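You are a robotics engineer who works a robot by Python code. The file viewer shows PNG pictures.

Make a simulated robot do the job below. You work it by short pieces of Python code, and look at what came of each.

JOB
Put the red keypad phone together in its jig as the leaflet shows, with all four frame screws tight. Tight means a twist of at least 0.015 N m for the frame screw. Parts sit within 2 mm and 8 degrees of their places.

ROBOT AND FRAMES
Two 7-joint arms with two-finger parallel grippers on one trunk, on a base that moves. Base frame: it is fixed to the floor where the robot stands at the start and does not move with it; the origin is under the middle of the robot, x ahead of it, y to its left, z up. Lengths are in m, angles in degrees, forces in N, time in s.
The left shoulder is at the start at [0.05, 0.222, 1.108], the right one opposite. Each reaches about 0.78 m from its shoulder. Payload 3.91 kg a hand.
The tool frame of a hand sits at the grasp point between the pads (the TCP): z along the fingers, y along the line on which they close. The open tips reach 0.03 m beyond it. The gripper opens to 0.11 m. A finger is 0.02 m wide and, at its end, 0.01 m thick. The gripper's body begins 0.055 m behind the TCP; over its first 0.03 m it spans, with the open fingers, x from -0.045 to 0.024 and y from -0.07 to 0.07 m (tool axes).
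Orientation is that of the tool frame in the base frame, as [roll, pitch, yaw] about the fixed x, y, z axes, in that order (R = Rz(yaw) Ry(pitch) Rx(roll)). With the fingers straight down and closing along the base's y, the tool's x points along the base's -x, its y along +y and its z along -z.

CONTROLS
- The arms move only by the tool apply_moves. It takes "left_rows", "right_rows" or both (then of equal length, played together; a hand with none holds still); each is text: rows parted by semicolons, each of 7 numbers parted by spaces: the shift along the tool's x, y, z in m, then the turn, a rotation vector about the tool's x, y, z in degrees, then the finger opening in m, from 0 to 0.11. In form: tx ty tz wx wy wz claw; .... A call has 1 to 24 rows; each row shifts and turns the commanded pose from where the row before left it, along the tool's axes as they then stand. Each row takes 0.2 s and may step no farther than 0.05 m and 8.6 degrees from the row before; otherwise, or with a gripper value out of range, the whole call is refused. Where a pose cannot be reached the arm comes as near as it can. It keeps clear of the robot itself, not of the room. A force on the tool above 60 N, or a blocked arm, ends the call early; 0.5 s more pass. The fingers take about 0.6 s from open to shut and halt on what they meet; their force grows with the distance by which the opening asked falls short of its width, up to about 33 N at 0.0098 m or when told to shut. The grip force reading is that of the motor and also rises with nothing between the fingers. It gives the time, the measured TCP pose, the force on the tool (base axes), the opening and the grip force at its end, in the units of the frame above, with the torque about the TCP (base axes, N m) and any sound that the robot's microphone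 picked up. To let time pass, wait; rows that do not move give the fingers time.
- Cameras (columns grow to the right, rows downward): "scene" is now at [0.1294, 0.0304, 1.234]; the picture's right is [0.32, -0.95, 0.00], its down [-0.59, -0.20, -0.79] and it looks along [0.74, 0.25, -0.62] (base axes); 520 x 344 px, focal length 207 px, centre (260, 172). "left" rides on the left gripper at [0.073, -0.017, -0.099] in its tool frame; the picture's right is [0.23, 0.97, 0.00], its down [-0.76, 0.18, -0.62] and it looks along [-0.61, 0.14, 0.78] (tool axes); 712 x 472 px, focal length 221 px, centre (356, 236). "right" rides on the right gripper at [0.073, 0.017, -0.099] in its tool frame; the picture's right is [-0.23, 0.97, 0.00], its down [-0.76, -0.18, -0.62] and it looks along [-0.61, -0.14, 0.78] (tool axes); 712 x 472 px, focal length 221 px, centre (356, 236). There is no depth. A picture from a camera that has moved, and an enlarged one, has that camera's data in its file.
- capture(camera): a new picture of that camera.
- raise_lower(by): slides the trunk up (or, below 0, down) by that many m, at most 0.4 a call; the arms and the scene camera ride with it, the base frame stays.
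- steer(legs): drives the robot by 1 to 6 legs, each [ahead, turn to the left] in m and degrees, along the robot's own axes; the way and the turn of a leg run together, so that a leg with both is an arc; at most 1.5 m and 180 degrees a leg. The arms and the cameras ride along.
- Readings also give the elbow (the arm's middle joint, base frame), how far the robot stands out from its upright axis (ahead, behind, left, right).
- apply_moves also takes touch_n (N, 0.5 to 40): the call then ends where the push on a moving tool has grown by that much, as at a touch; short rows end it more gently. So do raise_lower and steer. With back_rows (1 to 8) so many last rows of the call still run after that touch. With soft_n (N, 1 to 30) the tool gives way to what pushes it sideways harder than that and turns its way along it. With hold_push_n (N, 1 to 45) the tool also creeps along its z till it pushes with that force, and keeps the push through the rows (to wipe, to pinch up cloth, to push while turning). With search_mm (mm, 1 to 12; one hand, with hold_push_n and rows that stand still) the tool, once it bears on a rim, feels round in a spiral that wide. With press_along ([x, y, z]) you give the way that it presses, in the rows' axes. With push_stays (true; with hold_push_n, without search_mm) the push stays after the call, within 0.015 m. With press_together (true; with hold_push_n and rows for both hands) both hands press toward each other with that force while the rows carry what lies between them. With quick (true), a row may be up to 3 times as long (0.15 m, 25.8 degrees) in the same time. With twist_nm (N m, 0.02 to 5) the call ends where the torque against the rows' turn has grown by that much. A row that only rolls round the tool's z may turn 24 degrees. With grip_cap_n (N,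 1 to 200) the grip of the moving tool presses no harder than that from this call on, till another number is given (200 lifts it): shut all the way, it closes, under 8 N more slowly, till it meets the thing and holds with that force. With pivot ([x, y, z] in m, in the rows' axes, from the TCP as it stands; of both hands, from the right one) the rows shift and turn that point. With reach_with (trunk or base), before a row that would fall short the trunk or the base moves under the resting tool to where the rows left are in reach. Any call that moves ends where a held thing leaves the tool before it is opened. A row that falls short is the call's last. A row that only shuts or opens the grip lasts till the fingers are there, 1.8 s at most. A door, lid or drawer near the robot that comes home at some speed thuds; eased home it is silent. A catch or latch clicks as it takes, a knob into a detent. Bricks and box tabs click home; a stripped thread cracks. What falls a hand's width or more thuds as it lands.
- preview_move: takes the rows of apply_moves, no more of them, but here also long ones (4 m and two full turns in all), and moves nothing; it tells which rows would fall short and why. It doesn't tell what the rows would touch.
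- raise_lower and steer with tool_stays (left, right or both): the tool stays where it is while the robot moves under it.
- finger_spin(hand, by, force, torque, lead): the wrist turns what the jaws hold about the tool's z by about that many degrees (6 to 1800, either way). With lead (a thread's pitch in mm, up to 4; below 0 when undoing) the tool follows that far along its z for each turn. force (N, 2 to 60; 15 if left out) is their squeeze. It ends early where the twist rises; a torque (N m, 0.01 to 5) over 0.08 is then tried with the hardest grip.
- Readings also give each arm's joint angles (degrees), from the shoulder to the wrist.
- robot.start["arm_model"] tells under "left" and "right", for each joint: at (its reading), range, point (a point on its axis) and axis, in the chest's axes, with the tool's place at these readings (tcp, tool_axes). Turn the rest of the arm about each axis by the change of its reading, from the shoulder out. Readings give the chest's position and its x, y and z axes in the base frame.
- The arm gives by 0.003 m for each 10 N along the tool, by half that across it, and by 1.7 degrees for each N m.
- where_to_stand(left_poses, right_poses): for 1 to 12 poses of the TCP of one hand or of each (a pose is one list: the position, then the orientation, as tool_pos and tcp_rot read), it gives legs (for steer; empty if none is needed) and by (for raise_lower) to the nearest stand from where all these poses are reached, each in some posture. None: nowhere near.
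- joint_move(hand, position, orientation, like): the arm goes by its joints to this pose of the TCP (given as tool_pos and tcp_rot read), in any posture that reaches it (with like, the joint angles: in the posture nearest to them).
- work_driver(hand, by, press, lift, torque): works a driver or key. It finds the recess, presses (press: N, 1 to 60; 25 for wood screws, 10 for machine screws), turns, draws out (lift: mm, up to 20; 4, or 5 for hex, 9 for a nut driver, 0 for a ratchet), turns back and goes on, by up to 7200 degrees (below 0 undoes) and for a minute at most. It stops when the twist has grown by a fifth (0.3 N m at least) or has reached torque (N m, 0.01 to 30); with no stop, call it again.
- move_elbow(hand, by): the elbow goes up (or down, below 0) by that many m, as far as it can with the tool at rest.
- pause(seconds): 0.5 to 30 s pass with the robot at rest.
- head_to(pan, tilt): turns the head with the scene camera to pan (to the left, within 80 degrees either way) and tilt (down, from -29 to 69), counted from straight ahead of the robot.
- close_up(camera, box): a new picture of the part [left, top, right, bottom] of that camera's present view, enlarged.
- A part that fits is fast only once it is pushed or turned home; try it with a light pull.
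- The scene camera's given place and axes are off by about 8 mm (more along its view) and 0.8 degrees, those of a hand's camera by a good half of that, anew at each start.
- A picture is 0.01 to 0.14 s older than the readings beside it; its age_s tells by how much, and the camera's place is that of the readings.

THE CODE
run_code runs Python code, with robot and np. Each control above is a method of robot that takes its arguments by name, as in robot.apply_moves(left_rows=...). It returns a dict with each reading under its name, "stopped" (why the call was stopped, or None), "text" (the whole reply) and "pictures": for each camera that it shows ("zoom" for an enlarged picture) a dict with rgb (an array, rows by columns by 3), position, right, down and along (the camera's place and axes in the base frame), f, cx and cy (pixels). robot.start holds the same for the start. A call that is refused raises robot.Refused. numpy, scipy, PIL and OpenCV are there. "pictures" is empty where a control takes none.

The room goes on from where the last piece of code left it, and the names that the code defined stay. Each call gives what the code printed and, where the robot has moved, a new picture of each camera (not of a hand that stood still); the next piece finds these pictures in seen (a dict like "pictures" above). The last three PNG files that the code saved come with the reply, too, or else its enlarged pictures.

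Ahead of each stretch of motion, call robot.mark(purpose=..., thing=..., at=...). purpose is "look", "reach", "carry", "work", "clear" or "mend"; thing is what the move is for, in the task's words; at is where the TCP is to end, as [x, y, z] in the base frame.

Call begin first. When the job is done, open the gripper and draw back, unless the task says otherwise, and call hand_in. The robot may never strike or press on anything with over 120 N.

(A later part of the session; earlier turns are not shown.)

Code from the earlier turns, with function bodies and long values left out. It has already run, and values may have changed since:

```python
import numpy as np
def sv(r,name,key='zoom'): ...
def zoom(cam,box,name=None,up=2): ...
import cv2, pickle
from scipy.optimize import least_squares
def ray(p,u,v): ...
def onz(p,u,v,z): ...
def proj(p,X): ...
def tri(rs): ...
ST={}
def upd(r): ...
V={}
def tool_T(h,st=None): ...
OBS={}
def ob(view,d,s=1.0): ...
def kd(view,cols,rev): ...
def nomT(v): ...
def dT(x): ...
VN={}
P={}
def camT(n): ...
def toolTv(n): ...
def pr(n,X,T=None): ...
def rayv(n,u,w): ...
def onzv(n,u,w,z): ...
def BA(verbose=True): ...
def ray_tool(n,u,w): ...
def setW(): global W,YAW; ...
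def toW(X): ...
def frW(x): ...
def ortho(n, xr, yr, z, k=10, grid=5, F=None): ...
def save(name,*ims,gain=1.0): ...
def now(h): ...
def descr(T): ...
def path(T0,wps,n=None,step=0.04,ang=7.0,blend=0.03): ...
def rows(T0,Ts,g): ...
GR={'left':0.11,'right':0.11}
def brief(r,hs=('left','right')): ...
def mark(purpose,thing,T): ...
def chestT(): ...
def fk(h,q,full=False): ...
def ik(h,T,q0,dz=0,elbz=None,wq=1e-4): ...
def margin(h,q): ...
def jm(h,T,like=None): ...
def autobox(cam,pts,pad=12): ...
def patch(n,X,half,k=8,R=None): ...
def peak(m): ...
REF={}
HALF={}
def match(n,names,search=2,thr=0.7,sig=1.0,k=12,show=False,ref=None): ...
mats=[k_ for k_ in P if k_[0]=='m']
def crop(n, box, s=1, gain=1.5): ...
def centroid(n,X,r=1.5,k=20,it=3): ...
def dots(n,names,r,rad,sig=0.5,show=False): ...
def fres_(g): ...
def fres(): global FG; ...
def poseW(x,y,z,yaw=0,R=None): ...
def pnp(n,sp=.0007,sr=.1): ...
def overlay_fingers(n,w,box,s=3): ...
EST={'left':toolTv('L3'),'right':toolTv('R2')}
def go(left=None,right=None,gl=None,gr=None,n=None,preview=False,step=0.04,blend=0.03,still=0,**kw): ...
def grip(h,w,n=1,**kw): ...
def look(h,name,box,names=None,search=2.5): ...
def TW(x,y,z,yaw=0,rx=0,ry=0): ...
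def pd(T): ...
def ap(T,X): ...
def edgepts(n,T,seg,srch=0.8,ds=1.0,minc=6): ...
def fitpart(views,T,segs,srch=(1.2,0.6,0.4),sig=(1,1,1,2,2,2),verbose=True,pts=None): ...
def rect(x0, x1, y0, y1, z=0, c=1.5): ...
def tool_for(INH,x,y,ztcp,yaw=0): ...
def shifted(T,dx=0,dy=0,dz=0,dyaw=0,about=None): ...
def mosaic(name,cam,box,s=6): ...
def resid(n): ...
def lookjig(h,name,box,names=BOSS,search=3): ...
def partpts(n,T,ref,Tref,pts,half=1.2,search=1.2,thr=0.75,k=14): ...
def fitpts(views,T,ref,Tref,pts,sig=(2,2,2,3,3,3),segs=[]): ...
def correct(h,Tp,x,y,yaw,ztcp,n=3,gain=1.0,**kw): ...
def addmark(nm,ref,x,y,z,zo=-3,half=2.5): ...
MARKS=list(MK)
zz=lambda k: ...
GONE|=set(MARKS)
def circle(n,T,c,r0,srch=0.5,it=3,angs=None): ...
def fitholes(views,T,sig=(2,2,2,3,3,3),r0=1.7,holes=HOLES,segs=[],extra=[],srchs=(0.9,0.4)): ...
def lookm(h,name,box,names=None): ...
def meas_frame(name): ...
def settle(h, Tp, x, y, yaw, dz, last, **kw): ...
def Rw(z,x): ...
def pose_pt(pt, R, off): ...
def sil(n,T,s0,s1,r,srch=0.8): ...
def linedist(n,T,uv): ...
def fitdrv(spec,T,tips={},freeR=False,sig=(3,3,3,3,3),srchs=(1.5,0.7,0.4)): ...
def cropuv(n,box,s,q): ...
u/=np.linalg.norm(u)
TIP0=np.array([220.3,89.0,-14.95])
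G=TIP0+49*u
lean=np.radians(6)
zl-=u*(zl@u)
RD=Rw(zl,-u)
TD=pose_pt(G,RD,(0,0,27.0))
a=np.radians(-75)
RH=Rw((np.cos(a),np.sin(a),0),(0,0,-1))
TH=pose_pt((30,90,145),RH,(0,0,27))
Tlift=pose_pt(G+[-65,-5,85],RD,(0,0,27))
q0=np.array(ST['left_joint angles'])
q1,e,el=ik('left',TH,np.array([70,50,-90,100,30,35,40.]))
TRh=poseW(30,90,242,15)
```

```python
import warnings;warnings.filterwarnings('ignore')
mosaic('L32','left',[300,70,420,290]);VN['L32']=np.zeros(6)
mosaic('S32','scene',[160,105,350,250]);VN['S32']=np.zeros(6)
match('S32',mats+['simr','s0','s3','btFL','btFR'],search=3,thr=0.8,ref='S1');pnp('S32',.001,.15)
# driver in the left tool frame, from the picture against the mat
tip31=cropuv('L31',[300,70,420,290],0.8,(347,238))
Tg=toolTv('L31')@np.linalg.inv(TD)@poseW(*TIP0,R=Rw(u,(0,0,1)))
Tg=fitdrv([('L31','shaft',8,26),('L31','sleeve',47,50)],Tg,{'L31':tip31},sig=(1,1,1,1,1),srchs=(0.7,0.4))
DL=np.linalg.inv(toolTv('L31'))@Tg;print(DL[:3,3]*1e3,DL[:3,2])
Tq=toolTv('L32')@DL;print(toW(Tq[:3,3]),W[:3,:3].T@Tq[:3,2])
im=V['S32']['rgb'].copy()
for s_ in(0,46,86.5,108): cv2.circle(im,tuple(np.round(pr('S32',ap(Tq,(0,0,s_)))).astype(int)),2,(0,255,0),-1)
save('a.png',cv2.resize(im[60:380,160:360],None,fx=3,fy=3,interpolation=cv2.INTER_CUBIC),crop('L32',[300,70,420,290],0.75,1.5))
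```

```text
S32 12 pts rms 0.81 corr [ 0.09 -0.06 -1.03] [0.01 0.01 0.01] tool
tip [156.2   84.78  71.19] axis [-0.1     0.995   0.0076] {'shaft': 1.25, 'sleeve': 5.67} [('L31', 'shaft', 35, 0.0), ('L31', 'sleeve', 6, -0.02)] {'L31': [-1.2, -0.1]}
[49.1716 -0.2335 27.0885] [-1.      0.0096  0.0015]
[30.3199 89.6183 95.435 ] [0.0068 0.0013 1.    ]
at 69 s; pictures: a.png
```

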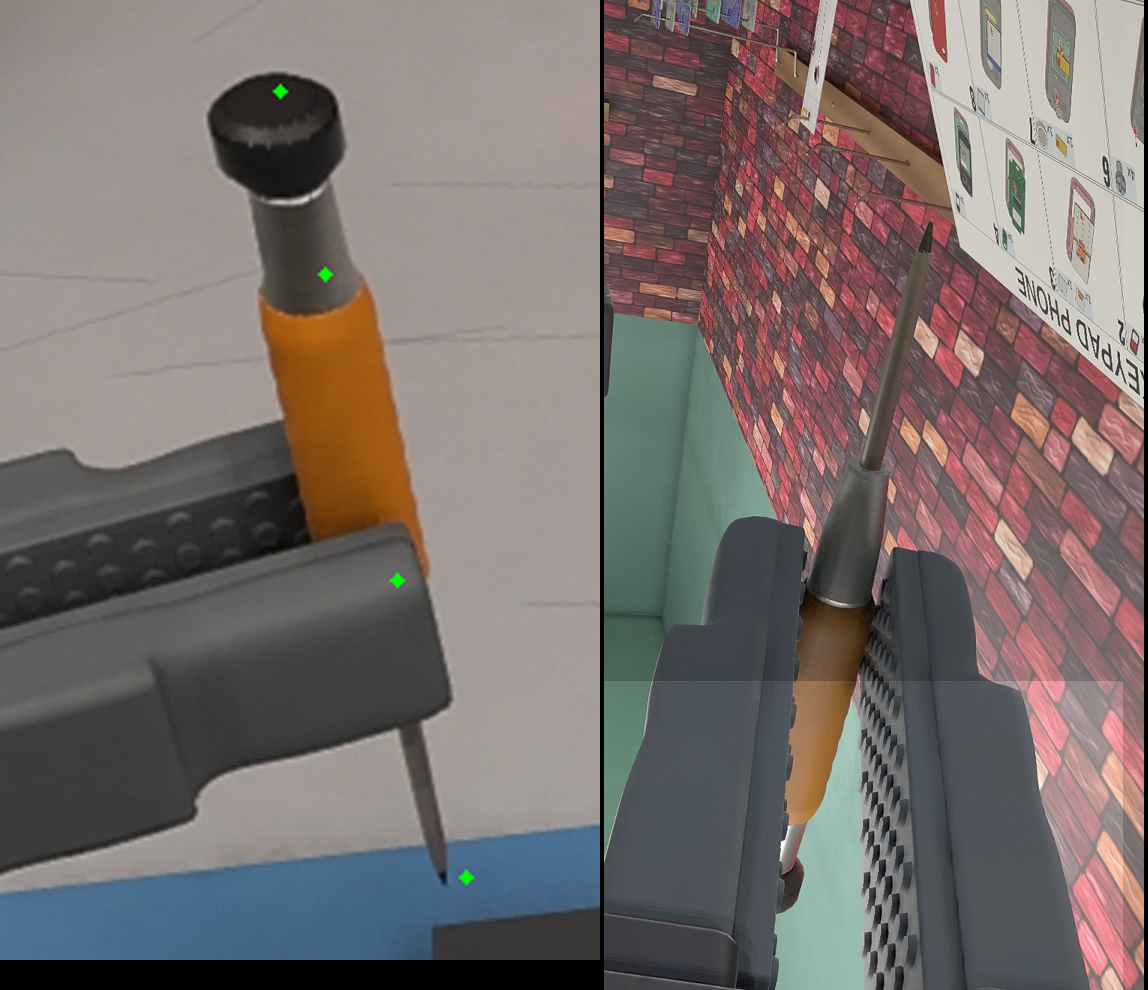

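```python
EST['right']=toolTv('R21')
mark('reach','screwdriver',poseW(30,90.5,188,15))
TRh=poseW(30,90.5,243,15)
r=go(right=[poseW(-10,-120,215,4),poseW(22,40,248,12),TRh],gr=0.026)
mosaic('R33','right',[200,40,480,250]);VN['R33']=np.zeros(6)
mosaic('S33','scene',[160,60,350,250]);VN['S33']=np.zeros(6)
save('a.png',crop('R33',[200,40,480,250],0.8,1.3))
```

```text
t 71.6 stopped: None
right [ 29.25  89.02 242.13] [-0.02  0.02 14.7 ] F [0.2, -0.1, 0.0] Tq [-0.04, -0.02, 0.0] w 0.0263 gf 0.0 q [107.1, 3.9, -85.6, 73.3, -75.2, 100.1, -124.9]
  > right joints allow a turn about the tool's z of: [330.0, -40.0]
at 72 s; pictures: scene, right, left, a.png
```

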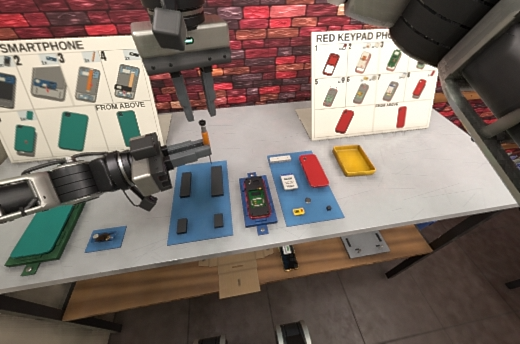

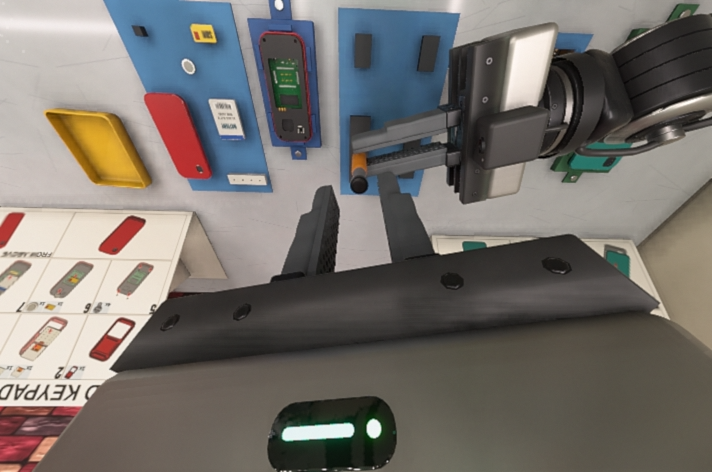

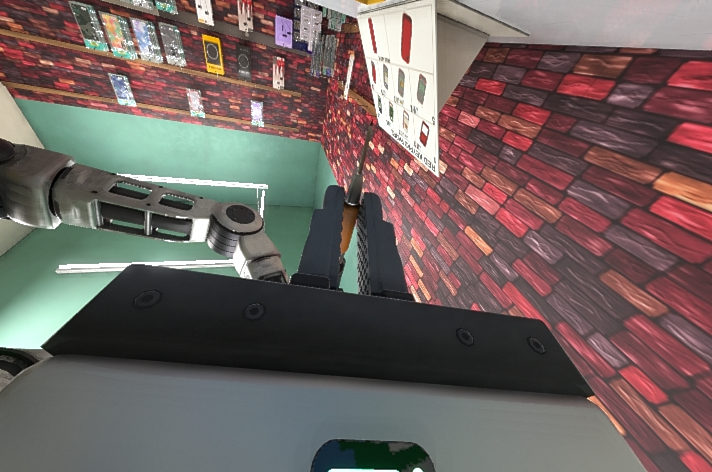

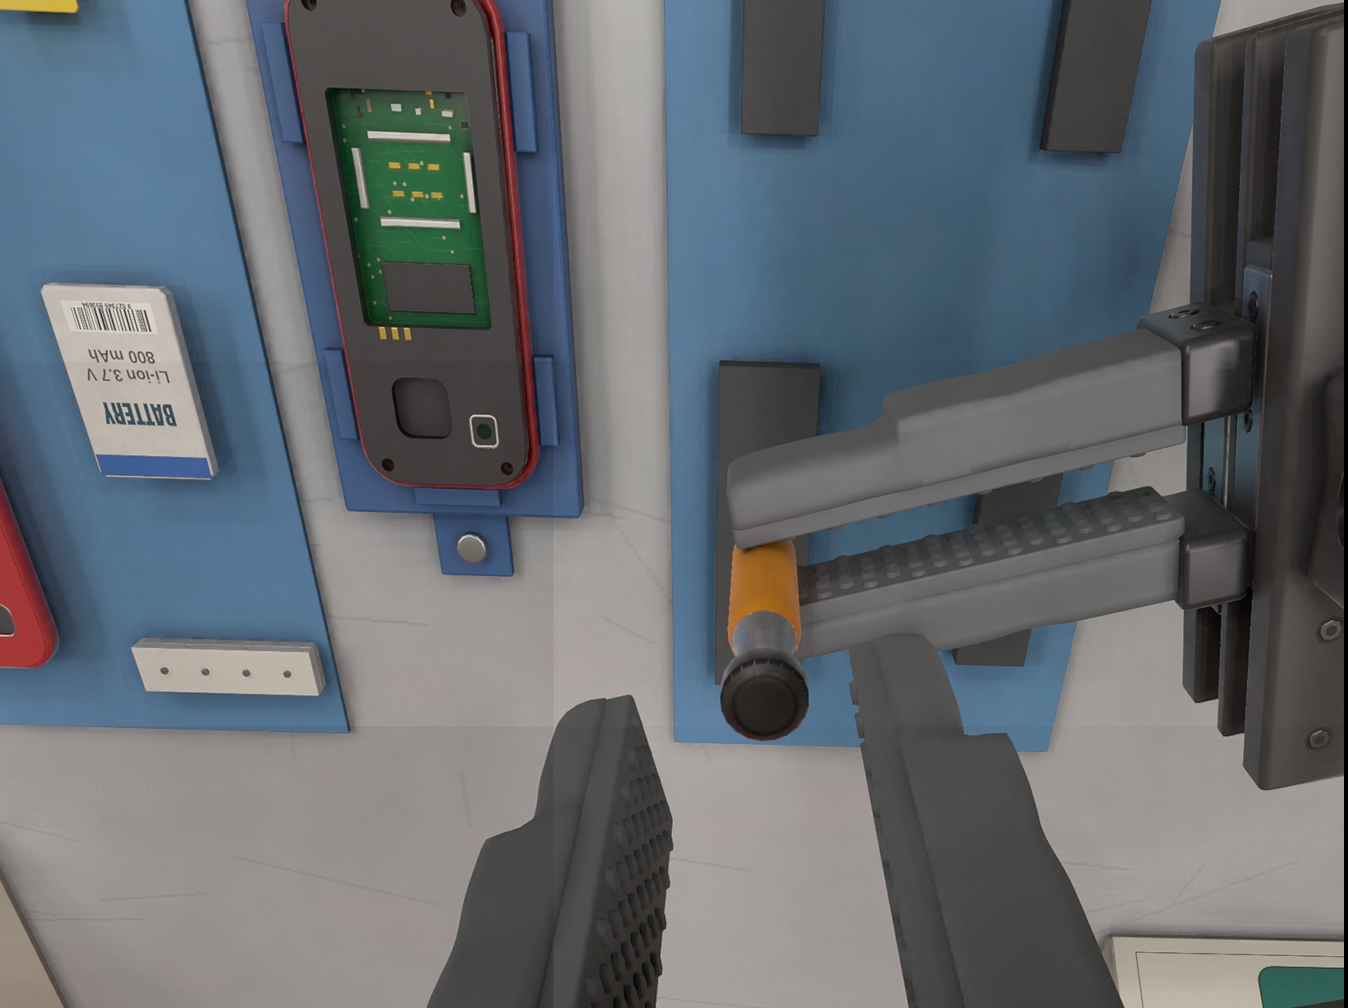

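```python
RM=MARKS+mats+['s0','s1','s2','s3']
def lookr(name,box,names=None,thr=0.85):
    names=names or RM
    if box: mosaic(name,'right',box)
    VN[name]=np.zeros(6)
    match(name,names,search=3,thr=thr,sig=0.7);pnp(name)
    match(name,names,search=0.7,thr=thr,sig=0.7);pnp(name);EST['right']=toolTv(name)
lookr('R33',None);print(resid('R33'))
q=cropuv('R33',[200,40,480,250],0.8,(763,702))
for z in(202.4,203.4,204.4):print(toW(onzv('R33',*q,frW([0,0,z])[2])))
match('S33',mats+['simr','s0','s3','btFL','btFR'],search=3,thr=0.8,ref='S1');pnp('S33',.001,.15)
Tq2=fitdrv([('L32','shaft',8,26),('L32','sleeve',47,50),('S33','sleeve',66,84),('S33','shaft',5,14),('R33','sleeve',64,84)],Tq,{'L32':tip31},sig=(1,2,1,1,1),srchs=(2,1.2,0.7,0.4))
print(toW(ap(Tq2,(0,0,108))),toW(ap(Tq2,(0,0,85))))
```

```text
R33 15 pts rms 1.17 corr [ 0.8  -0.76 -0.36] [-0.04 -0.03 -0.16] tool [ 28.66  88.08 242.49] [ 0.01 -0.02 14.86]
R33 14 pts rms 1.02 corr [ 0.55 -0.49 -0.49] [-0.01  0.01 -0.13] tool [ 28.84  88.41 242.62] [-0.02  0.03 14.83]
{'j12': [-0.0, 0.61], 'j13': [0.06, 0.12], 'ba0': [0.1, 0.03], 'ba1': [0.13, 0.03], 'ba2': [0.05, 0.03], 'ba3': [0.04, 0.03], 'ba4': [0.06, 0.02], 'mLFR': [-0.18, 0.21], 'mLFL': [-0.06, -0.01], 'mRFL': [-0.06, 0.06], 's0': [-0.06, -0.35], 's1': [-0.12, -0.33], 's2': [-0.13, -0.28], 's3': [-0.17, -0.26]}
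[ 28.6537  89.5919 202.4   ]
[ 28.169   89.5579 203.4   ]
[ 27.6843  89.5238 204.4   ]
S33 12 pts rms 0.78 corr [ 0.12 -0.05 -0.96] [0.01 0.   0.01] tool
tip [30.39 89.42 95.47] axis [0.0102 0.0204 0.9997] {'shaft': 1.24, 'sleeve': 5.67} [('L32', 'shaft', 32, -0.1), ('L32', 'sleeve', 5, -0.02), ('S33', 'sleeve', 27, -0.01), ('S33', 'shaft', 10, 0.02), ('R33', 'sleeve', 24, -0.09)] {'L32': [-1.3, -0.1]}
[ 31.4931  91.6275 203.4447] [ 31.2579  91.1581 180.4507]
at 72 s; pictures: none, as the robot has not moved
```

```python
PROF=[(0,0.1),(3,0.9),(8,1.25),(28,1.25),(28.2,2.9),(46,4.7),(47.5,5.67),(84,5.67),(86.5,4.4),(99,4.2),(102,6.3),(106,6.3),(108,4.9)]
def drawdrv(n,T,box=None,s=3,rings=(46,86.5,106,108),gain=1.4,pad=60):
    c=(np.linalg.inv(T)@np.r_[camT(n)[:3,3],1])[:3]*1e3;nn=np.cross([0,0,1.],c);nn/=np.linalg.norm(nn)
    L=[pr(n,ap(T,[np.array([0,0,a])+sg*b*nn for a,b in PROF])) for sg in(1,-1)]
    th=np.linspace(0,2*np.pi,40);pf=np.array(PROF)
    L+=[pr(n,ap(T,np.c_[np.cos(th)*np.interp(a,*pf.T),np.sin(th)*np.interp(a,*pf.T),a+0*th])) for a in rings]
    A=np.concatenate(L);H,Wd=V[n]['rgb'].shape[:2]
    x0,y0=np.maximum(A.min(0)-pad,0).astype(int);x1,y1=np.minimum(A.max(0)+pad,[Wd,H]).astype(int)
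    im=cv2.resize(V[n]['rgb'][y0:y1,x0:x1],None,fx=s,fy=s,interpolation=cv2.INTER_CUBIC);im=(255*(im/255.)**(1/gain)).astype(np.uint8)
    for l in L: cv2.polylines(im,[np.round(((l-[x0,y0])*s-.5)*8).astype(np.int32)],False,(0,255,0),1,cv2.LINE_AA,3)
    return im
save('a.png',drawdrv('R33',Tq2,s=2),drawdrv('S33',Tq2,s=2.6),drawdrv('L32',Tq2,s=1))
```

```text
at 72 s; pictures: a.png
```

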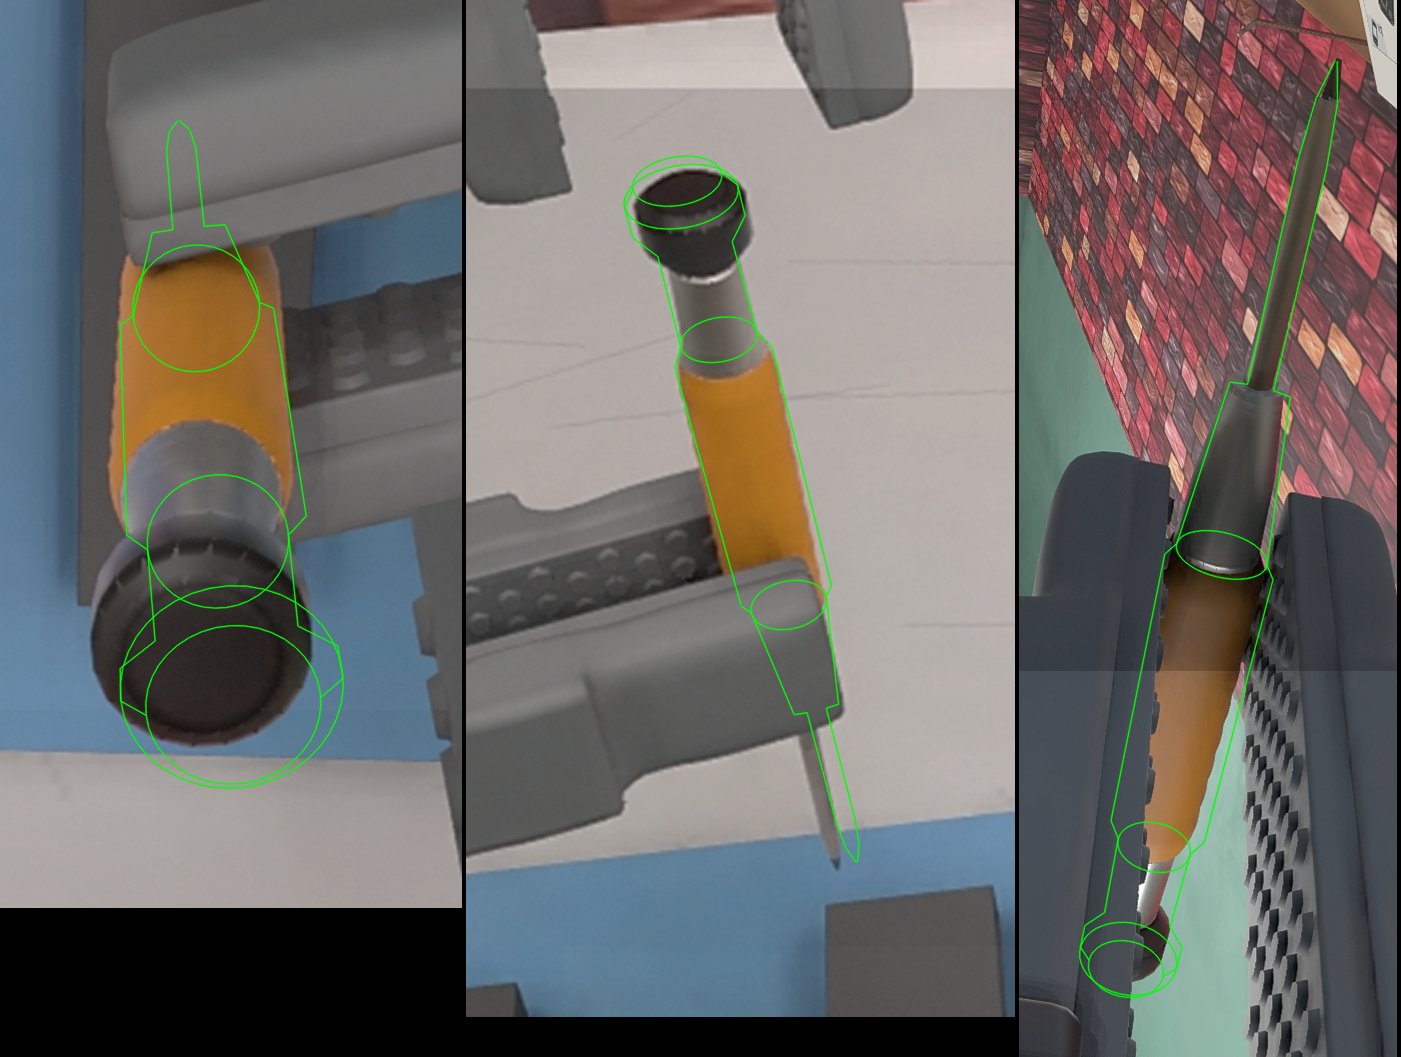

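```python
r=go(right=poseW(29.2,90.0,189,15),n=6,touch_n=4)
lookr('R34',[190,0,470,290]);print(resid('R34'))
mosaic('S34','scene',[160,60,350,250]);VN['S34']=np.zeros(6);match('S34',mats+['simr','s0','s3','btFL','btFR'],search=3,thr=0.8,ref='S1');pnp('S34',.001,.15)
mosaic('L34','left',[280,70,420,300]);VN['L34']=np.zeros(6)
save('a.png',crop('R34',[305,160,405,285],1.4,1.6),crop('L34',[300,190,400,300],1.4,2.0))
save('b.png',crop('S34',[180,90,235,170],2.2,1.4))
```

```text
t 74.2 stopped: None
right [ 31.92  92.61 187.79] [-0.03 -0.11 15.24] F [-0.8, -0.2, -0.5] Tq [-0.02, 0.0, 0.02] w 0.0263 gf 0.1 q [101.9, 4.7, -88.6, 77.0, -79.1, 94.9, -123.8]
  > right joints allow a turn about the tool's z of: [320.0, -40.0]
R34 16 pts rms 1.60 corr [ 1.41 -0.96 -1.12] [-0.08  0.05 -0.05] tool [ 30.81  91.32 188.9 ] [ 0.04 -0.06 15.29]
R34 14 pts rms 1.05 corr [ 1.13 -0.85 -1.25] [-0.08  0.12 -0.04] tool [ 31.04  91.5  189.04] [ 0.04  0.01 15.28]
{'j1': [0.14, 0.05], 'j4': [-0.22, 0.05], 'j5': [-0.01, 0.06], 'j13': [0.02, 0.2], 'ba0': [0.13, -0.01], 'ba1': [0.17, -0.04], 'ba2': [0.07, -0.03], 'ba4': [0.07, -0.04], 'mLFL': [-0.27, 0.03], 'mRFL': [-0.08, 0.19], 's0': [-0.02, -0.25], 's1': [-0.12, -0.21], 's2': [-0.12, -0.2], 's3': [-0.16, -0.19]}
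S34 12 pts rms 0.81 corr [ 0.11 -0.08 -0.98] [0.01 0.01 0.02] tool
at 74 s; pictures: scene, right, a.png, b.png
```

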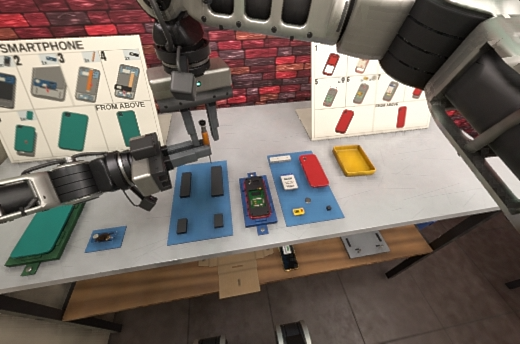

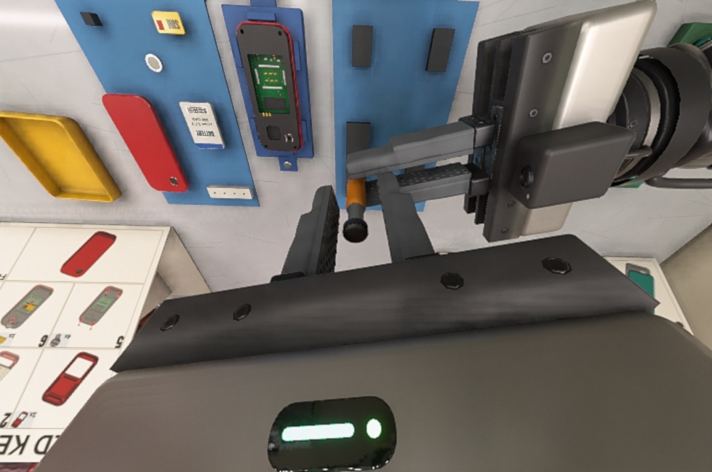

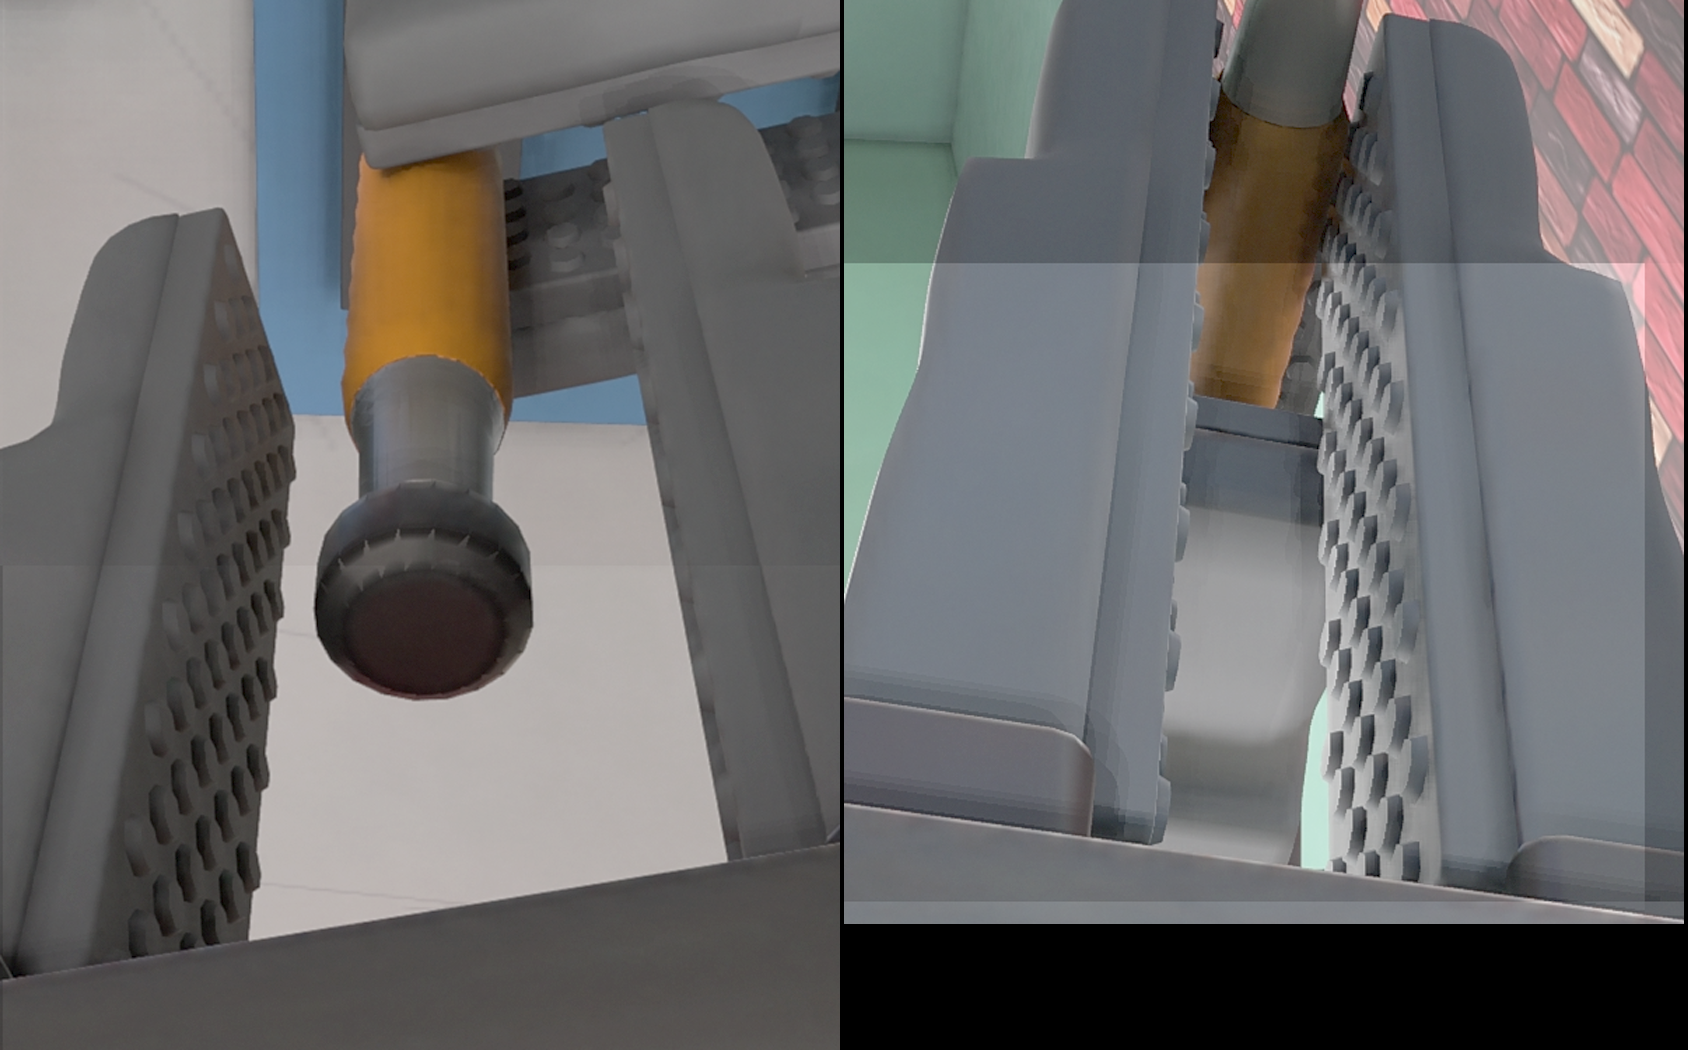

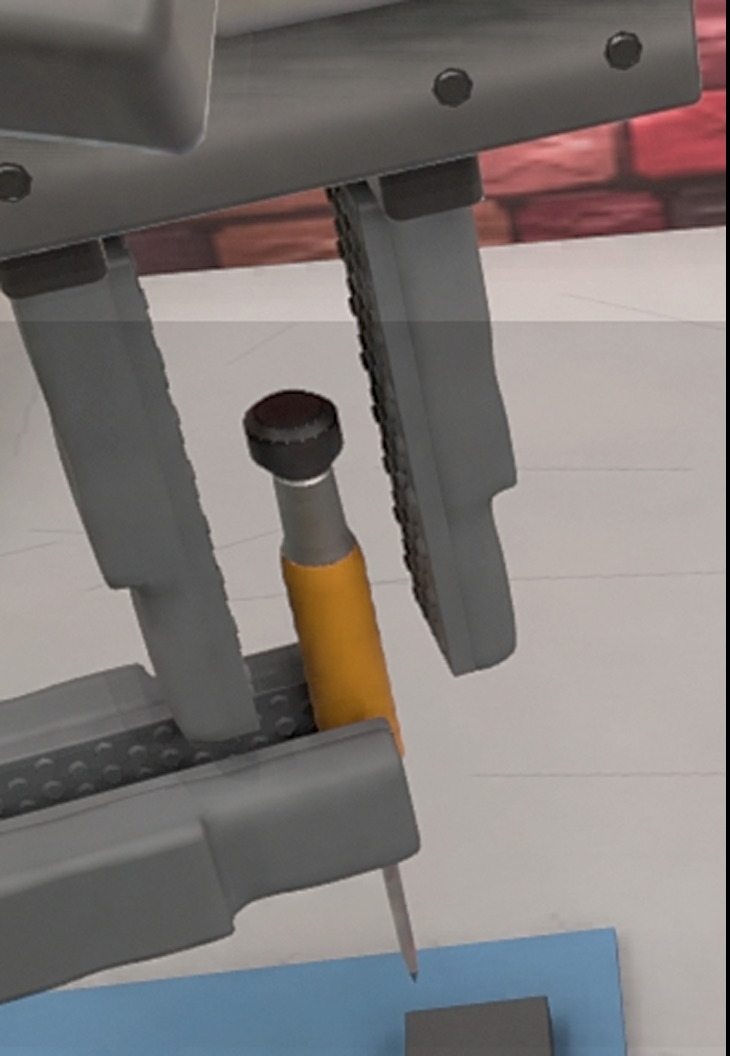

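```python
def relpose(n,ref,names):
    keep={}
    for k in names:
        if (ref,k) in OBS:
            keep[k]=P[k].copy();P[k]=onzv(ref,*OBS[(ref,k)][:2],P[k][2])
    for k in [k for k in OBS if k[0]==n]:OBS.pop(k)
    match(n,list(keep),search=1.0,thr=0.9,sig=0.4,ref=ref);pnp(n);print(resid(n));P.update(keep)
for k in RM:
    if ('R33',k) not in OBS:
        uv=pr('R33',P[k])
        if k in('j1','j3','j5','j7','j9','j2','j10','j8','j6','sm0','sm1','mRFR') and 20<uv[0]<1660 and 20<uv[1]<1240: OBS[('R33',k)]=(*uv,3)
relpose('R34','R33',RM);EST['right']=toolTv('R34')
q33=cropuv('R33',[200,40,480,250],0.8,(763,702));q34=cropuv('R34',[305,160,405,285],1.4,(423,632))
X,e=tri([rayv('R33',*q33),rayv('R34',*q34)]);print(toW(X),e)
Tc=TW(*toW(X))
for it in range(2):
    rs=[]
    for n in('R33','R34'):
        c,ra,e=circle(n,Tc,(0,0,0),4.5,0.6);print(n,c,ra,e);rs.append(rayv(n,*pr(n,ap(Tc,c))))
    X,e=tri(rs);print(toW(X),e);Tc=TW(*toW(X))
CAP=X.copy()
tipS=cropuv('S34',[180,90,235,170],2.2,(414.5,981));tipL=tip31
# axis: through the cap, tip on the scene ray, 108 mm long; sideways slope from the left camera
zt=toW(CAP)[2]-108
print('tip by scene',toW(onzv('S34',*tipS,frW([0,0,zt])[2])),'cap by scene',toW(onzv('S34',*cropuv('S34',[180,90,235,170],2.2,(292,413)),CAP[2])))
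print('left axes',np.round(W[:3,:3].T@toolTv('L34')[:3,:3],4),toW(toolTv('L34')[:3,3]))
print('cap in right tool',(np.linalg.inv(EST['right'])@np.r_[CAP,1])[:3]*1e3)
```

```text
R34 18 pts rms 0.51 corr [ 1.5  -1.09 -1.14] [-0.1   0.01 -0.04] tool [ 30.75  91.17 188.93] [ 0.07 -0.1  15.28]
{'j2': [-0.02, -0.06], 'j3': [0.01, 0.02], 'j6': [-0.0, 0.03], 'j8': [-0.04, -0.0], 'j9': [0.03, 0.32], 'j10': [0.03, -0.06], 'j12': [-0.03, 0.12], 'j13': [-0.02, -0.01], 'ba0': [0.01, -0.04], 'ba1': [0.02, -0.05], 'ba2': [0.01, -0.05], 'ba4': [0.0, -0.05], 'mLFL': [-0.02, -0.04], 'mRFL': [-0.03, 0.01], 's0': [0.04, 0.01], 's1': [-0.0, 0.02], 's2': [-0.01, 0.0], 's3': [-0.0, 0.02]}
[ 26.988   89.5714 205.84  ] [np.float64(9.667793106653115e-05), np.float64(9.667793106653196e-05)]
R33 [0.577  0.0578 0.    ] 4.491732348332703 0.06667361905364722
R34 [0.2847 0.1522 0.    ] 4.556891122020042 0.055608877979957505
[ 28.0339  89.7098 204.8832] [np.float64(4.6885121219510405e-05), np.float64(4.68851212194379e-05)]
R33 [ 0.0156 -0.0402  0.    ] 4.534396715646675 0.05393576189966254
R34 [0.0014 0.0157 0.    ] 4.60793510099495 0.05553534465652499
[ 28.0752  89.6993 204.832 ] [np.float64(2.788558960330844e-05), np.float64(2.788558960334122e-05)]
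tip by scene [28.2466 91.845  96.832 ] cap by scene [ 25.936  89.596 204.832]
left axes [[ 0.0024  0.966   0.2585]
 [ 0.0003  0.2585 -0.966 ]
 [-1.      0.0024  0.0003]] [ 23.6457 115.7612 144.4151]
cap in right tool [  2.9415  -0.6896 -15.909 ]
at 74 s; pictures: none, as the robot has not moved
```

```python
print(descr(tool_T('left'))[0],descr(tool_T('right'))[0])
wl=ST['left_grip_width']*1e3;wr=ST['right_grip_width']*1e3
cR=cropuv('R34',[305,160,405,285],1.4,(369,170));cR2=cropuv('R34',[305,160,405,285],1.4,(603,121))
eL=[cropuv('L34',[300,190,400,300],1.4,(q[0]-844,q[1])) for q in((1197,396),(1320,417))]
def f(x):
    VN['L34']=np.r_[x,0,0,0];TL_=toolTv('L34');TR_=toolTv('R34')
    r=list(pr('R34',ap(TL_,(-9.8,-(wl/2+.8),30)))-cR)
    A,B=pr('R34',ap(TL_,[(-9.8,-(wl/2+.8),30),(-9.8,-(wl/2+.8),0)]));t=(B-A)/np.linalg.norm(B-A);r.append((cR2-A)@[-t[1],t[0]])
    A,B=pr('L34',ap(TR_,[(-9.8,wr/2+.9,29.9),(9.8,wr/2+.9,29.9)]));t=(B-A)/np.linalg.norm(B-A)
    r+=[(q-A)@[-t[1],t[0]] for q in eL]
    return np.r_[r,x/0.003]
s=least_squares(f,np.zeros(3),x_scale=1e-3);print(s.x*1e3,np.round(f(s.x),1),toW(toolTv('L34')[:3,3]))
TL_=toolTv('L34')
def f2(x):
    T=T0@dT(np.r_[x[:5],0]);r=[]
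    r+=list(pr('L34',T[:3,3])-(tip31+[120,0]))
    r+=list(pr('R34',ap(T,(0,0,x[5])))-pr('R34',CAP));r+=list(0.3*(pr('R33',ap(T,(0,0,x[5])))-pr('R33',CAP)))
    r+=list(0.5*(pr('S34',T[:3,3])-tipS))
    r.append((np.linalg.inv(TL_)@np.r_[ap(T,(0,0,52)),1])[1]/0.00015);r.append((x[5]-107.7)/0.3)
    return np.array(r)
T0=TL_@DL
s=least_squares(f2,np.r_[np.zeros(5),107.7],x_scale=[1e-3]*5+[1]);Tq3=T0@dT(np.r_[s.x[:5],0]);print(np.round(f2(s.x),1),s.x[5])
for nm,T in(('left',TL_),('right',EST['right'])):
    M=np.linalg.inv(T)@Tq3;print(nm,'tip',M[:3,3]*1e3,'cap',ap(M,(0,0,107.7))*1e3)
save('a.png',drawdrv('R34',Tq3,s=1.5),drawdrv('S34',Tq3,s=2.6),drawdrv('L34',Tq3,s=1))
```

```text
[ 22.68 114.97 145.84] [ 30.57  90.51 189.34]
[-0.5167 -1.3676 -0.9054] [ 0.1  0.4  0.4 -0.3  0.4 -0.2 -0.5 -0.3] [ 22.0893 116.2822 144.9281]
[ 0.1  0.2  0.  -0.3 -0.1  1.2  0.7  1.  -0.1  0.2] 107.75404991565202
left tip [49.4581 -0.3047 25.496 ] cap [-58.2213   0.2903  27.517 ]
right tip [ 2.2098  0.89   93.449 ] cap [  1.7094  -0.9707 -14.2337]
at 74 s; pictures: a.png
```

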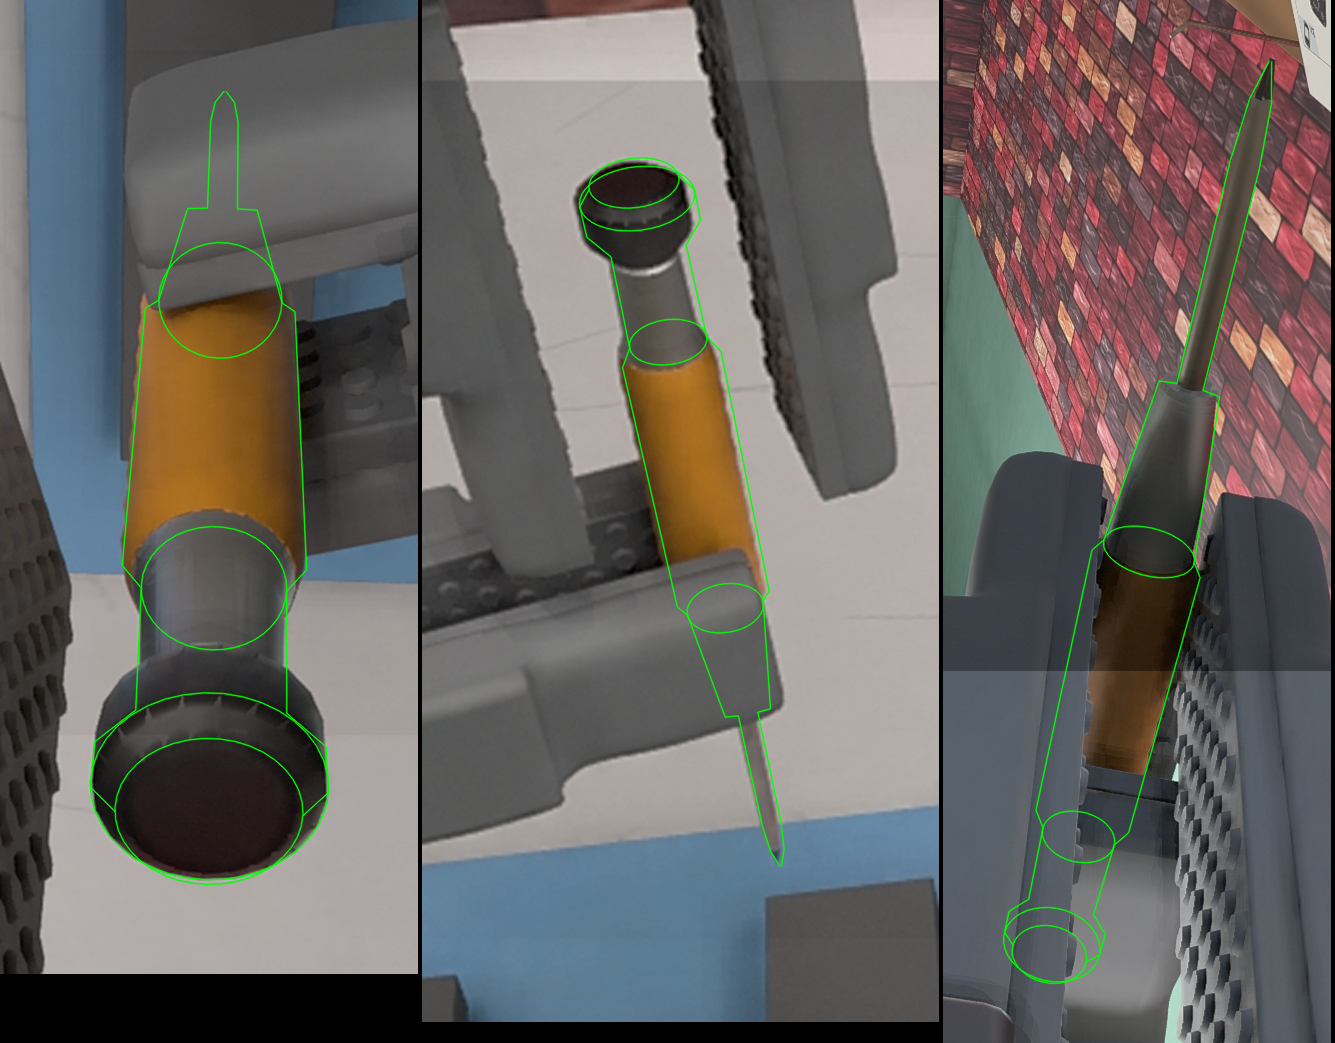

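```python
def align_to(Tcur,Td,ztip):
    z=-Td[:3,2];T=np.eye(4);T[:3,:3]=Rw(z,Tcur[:3,0]);T[:3,3]=Td[:3,3]-z*ztip*1e-3;return T
Tt=align_to(EST['right'],Tq3,92.6)
Tc_=Tt.copy();Tc_[:3,3]-=0.0004*Tt[:3,0]
r=go(right=Tc_,n=3)
mosaic('R35','right',[190,0,470,290]);VN['R35']=np.zeros(6)
match('R35',[k for k in RM if ('R33',k) in OBS],search=3,thr=0.85,ref='R33');pnp('R35');relpose('R35','R34',RM)
# tie the pose to the cap and the left finger, which are near
def nearfix(n):
    pts=[ap(toolTv('L34'),(-9.8,-(wl/2+.8),30)),ap(Tq3,(0,0,107.7)),ap(toolTv('L34'),(-10,-(wl/2+12),8))]
    for i,X in enumerate(pts):
        k='h%d'%i;P[k]=X;OBS[('R34',k)]=(*pr('R34',X),0.3);REF[k]='R34';HALF[k]=[2,7,2][i];GONE.add(k)
    print(match(n,['h0','h1'],search=1.5,thr=0.8,sig=0.3));pnp(n)
nearfix('R35');EST['right']=toolTv('R35')
M=np.linalg.inv(EST['right'])@Tq3;print('tip',M[:3,3]*1e3,'cap',ap(M,(0,0,107.7))*1e3)
save('a.png',drawdrv('R35',Tq3,s=1))
```

```text
t 74.9 stopped: None
right [ 29.3   91.29 188.24] [ 0.76  0.14 15.25] F [0.4, 0.4, -0.2] Tq [0.02, -0.02, 0.02] w 0.0263 gf 0.1 q [101.6, 5.3, -88.4, 77.6, -78.9, 94.6, -123.7]
  > right joints allow a turn about the tool's z of: [320.0, -40.0]
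R35 19 pts rms 1.08 corr [ 0.   -1.55  0.2 ] [-0.03  0.04 -0.05] tool [ 29.7   89.8  188.02] [ 0.79  0.19 15.3 ]
R35 18 pts rms 0.11 corr [-0.01 -1.45  0.35] [ 0.    0.03 -0.02] tool [ 29.69  89.89 187.87] [ 0.75  0.17 15.27]
{'j2': [0.0, -0.03], 'j3': [-0.01, 0.0], 'j6': [-0.02, -0.0], 'j8': [0.02, 0.02], 'j9': [-0.02, 0.03], 'j10': [0.0, 0.01], 'j12': [-0.02, -0.05], 'j13': [0.0, -0.0], 'ba0': [0.01, 0.0], 'ba1': [0.01, -0.01], 'ba2': [0.0, -0.0], 'ba4': [-0.01, -0.0], 'mLFL': [-0.0, -0.01], 'mRFL': [0.01, -0.0], 's0': [0.0, 0.01], 's1': [0.01, 0.01], 's2': [0.03, -0.0], 's3': [0.01, -0.0]}
[('h0', 0.99, [-0.0, -0.2]), ('h1', 1.0, [-0.0, -0.1])]
R35 20 pts rms 1.09 corr [-0.05 -1.35  0.33] [ 0.02  0.04 -0.03] tool [ 29.7   90.   187.89] [ 0.74  0.19 15.28]
tip [ 0.433   0.6566 92.4298] cap [  0.4633   0.0561 -15.2685]
at 75 s; pictures: scene, a.png
```

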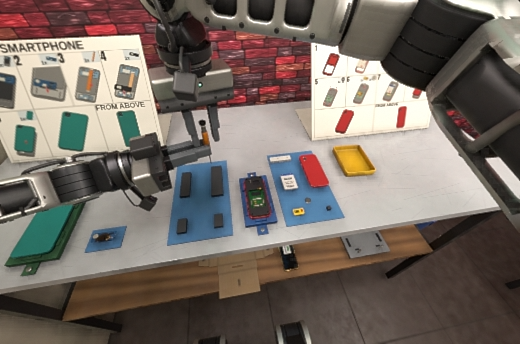

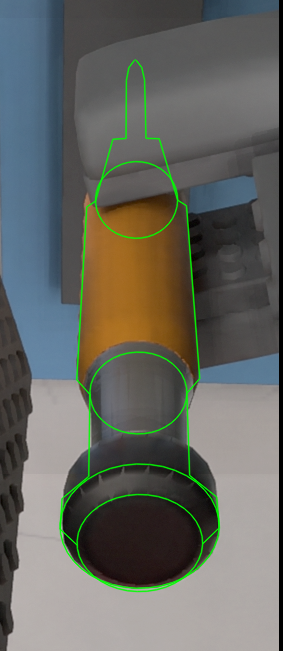

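```python
r=upd(robot.apply_moves(right_rows='0.00044 0.0002 0 0 0 0 0.0263; 0 0 0 0 0 0 0',grip_cap_n=200));GR['right']=0;brief(r)
EST['right']=EST['right']@dT([.00044,.0002,0,0,0,0])
save('a.png',np.zeros((4,4,3),np.uint8))
```

```text
t 75.6 stopped: None
left [ 23.66 115.74 144.48] [110.39 -89.84 174.63] F [-0.2, 0.1, -0.9] Tq [-0.01, 0.01, 0.0] w 0.0107 gf 13.6 q [71.3, 58.5, -95.7, 111.5, 24.1, 23.6, 45.5]
right [ 29.27  91.48 188.14] [ 0.77  0.14 15.2 ] F [0.4, -0.4, 0.3] Tq [-0.01, 0.04, -0.06] w 0.0106 gf 33.5 q [101.6, 5.3, -88.4, 77.6, -78.9, 94.6, -123.7]
  > right joints allow a turn about the tool's z of: [320.0, -50.0]
at 76 s; pictures: scene, right, left
```

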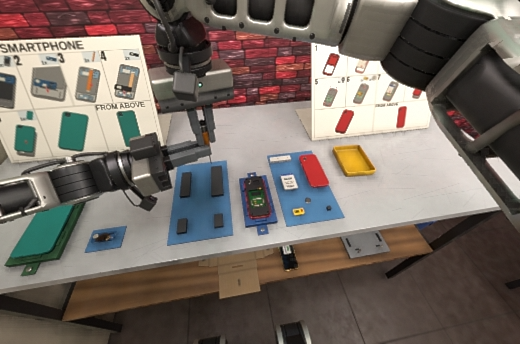

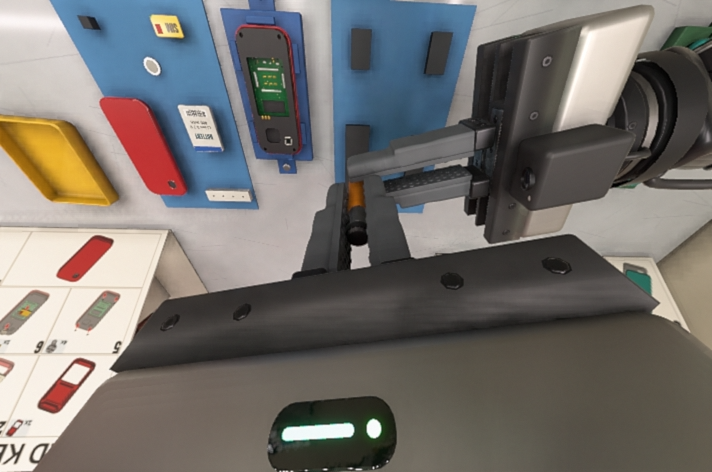

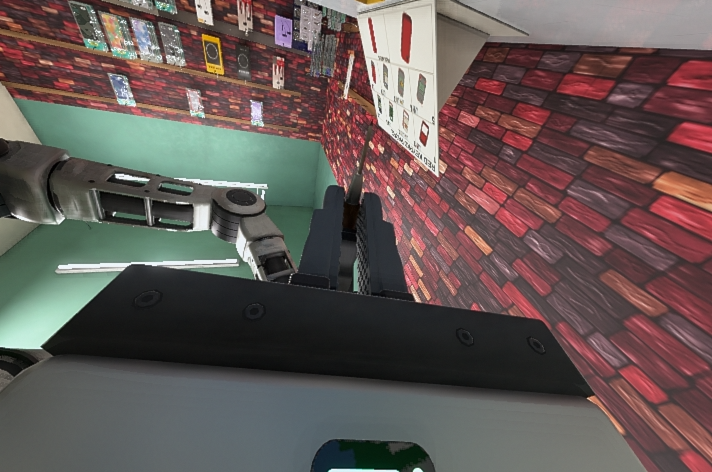

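```python
EST['left']=toolTv('L34');TH_done=EST['left'].copy()
mark('clear','screwdriver',EST['left'])
r=grip('left',0.045)
mosaic('L36','left',[280,70,420,300]);VN['L36']=VN['L34'].copy()
mosaic('R36','right',[190,0,470,290]);VN['R36']=VN['R35'].copy();relpose('R36','R35',RM);EST['right']=toolTv('R36')
save('a.png',crop('L36',[300,105,400,300],0.9,2.0),crop('R36',[320,130,395,260],1.3,1.6))
```

```text
t 76.2 stopped: None
left [ 23.69 115.76 144.49] [114.07 -89.85 170.96] F [0.5, 0.0, -0.3] Tq [-0.01, 0.0, -0.01] w 0.0453 gf 0.0 q [71.3, 58.5, -95.7, 111.5, 24.1, 23.6, 45.5]
  > left joints allow a turn about the tool's z of: [290.0, -160.0]
R36 17 pts rms 0.10 corr [-0.12 -1.37  0.34] [ 0.03  0.04 -0.03] tool [ 29.71  90.09 187.68] [ 0.71  0.19 15.28]
{'j2': [0.0, 0.01], 'j3': [-0.01, -0.0], 'j6': [-0.0, -0.0], 'j8': [-0.03, -0.01], 'j9': [0.0, 0.03], 'j10': [0.01, -0.01], 'j12': [0.01, 0.0], 'j13': [0.03, 0.02], 'ba0': [0.0, 0.0], 'ba1': [0.0, -0.01], 'ba2': [-0.0, -0.0], 'ba4': [0.01, -0.0], 'mRFL': [-0.03, 0.0], 's0': [-0.0, 0.01], 's1': [0.01, -0.02], 's2': [0.0, -0.01], 's3': [0.01, -0.01]}
at 76 s; pictures: scene, left, a.png
```

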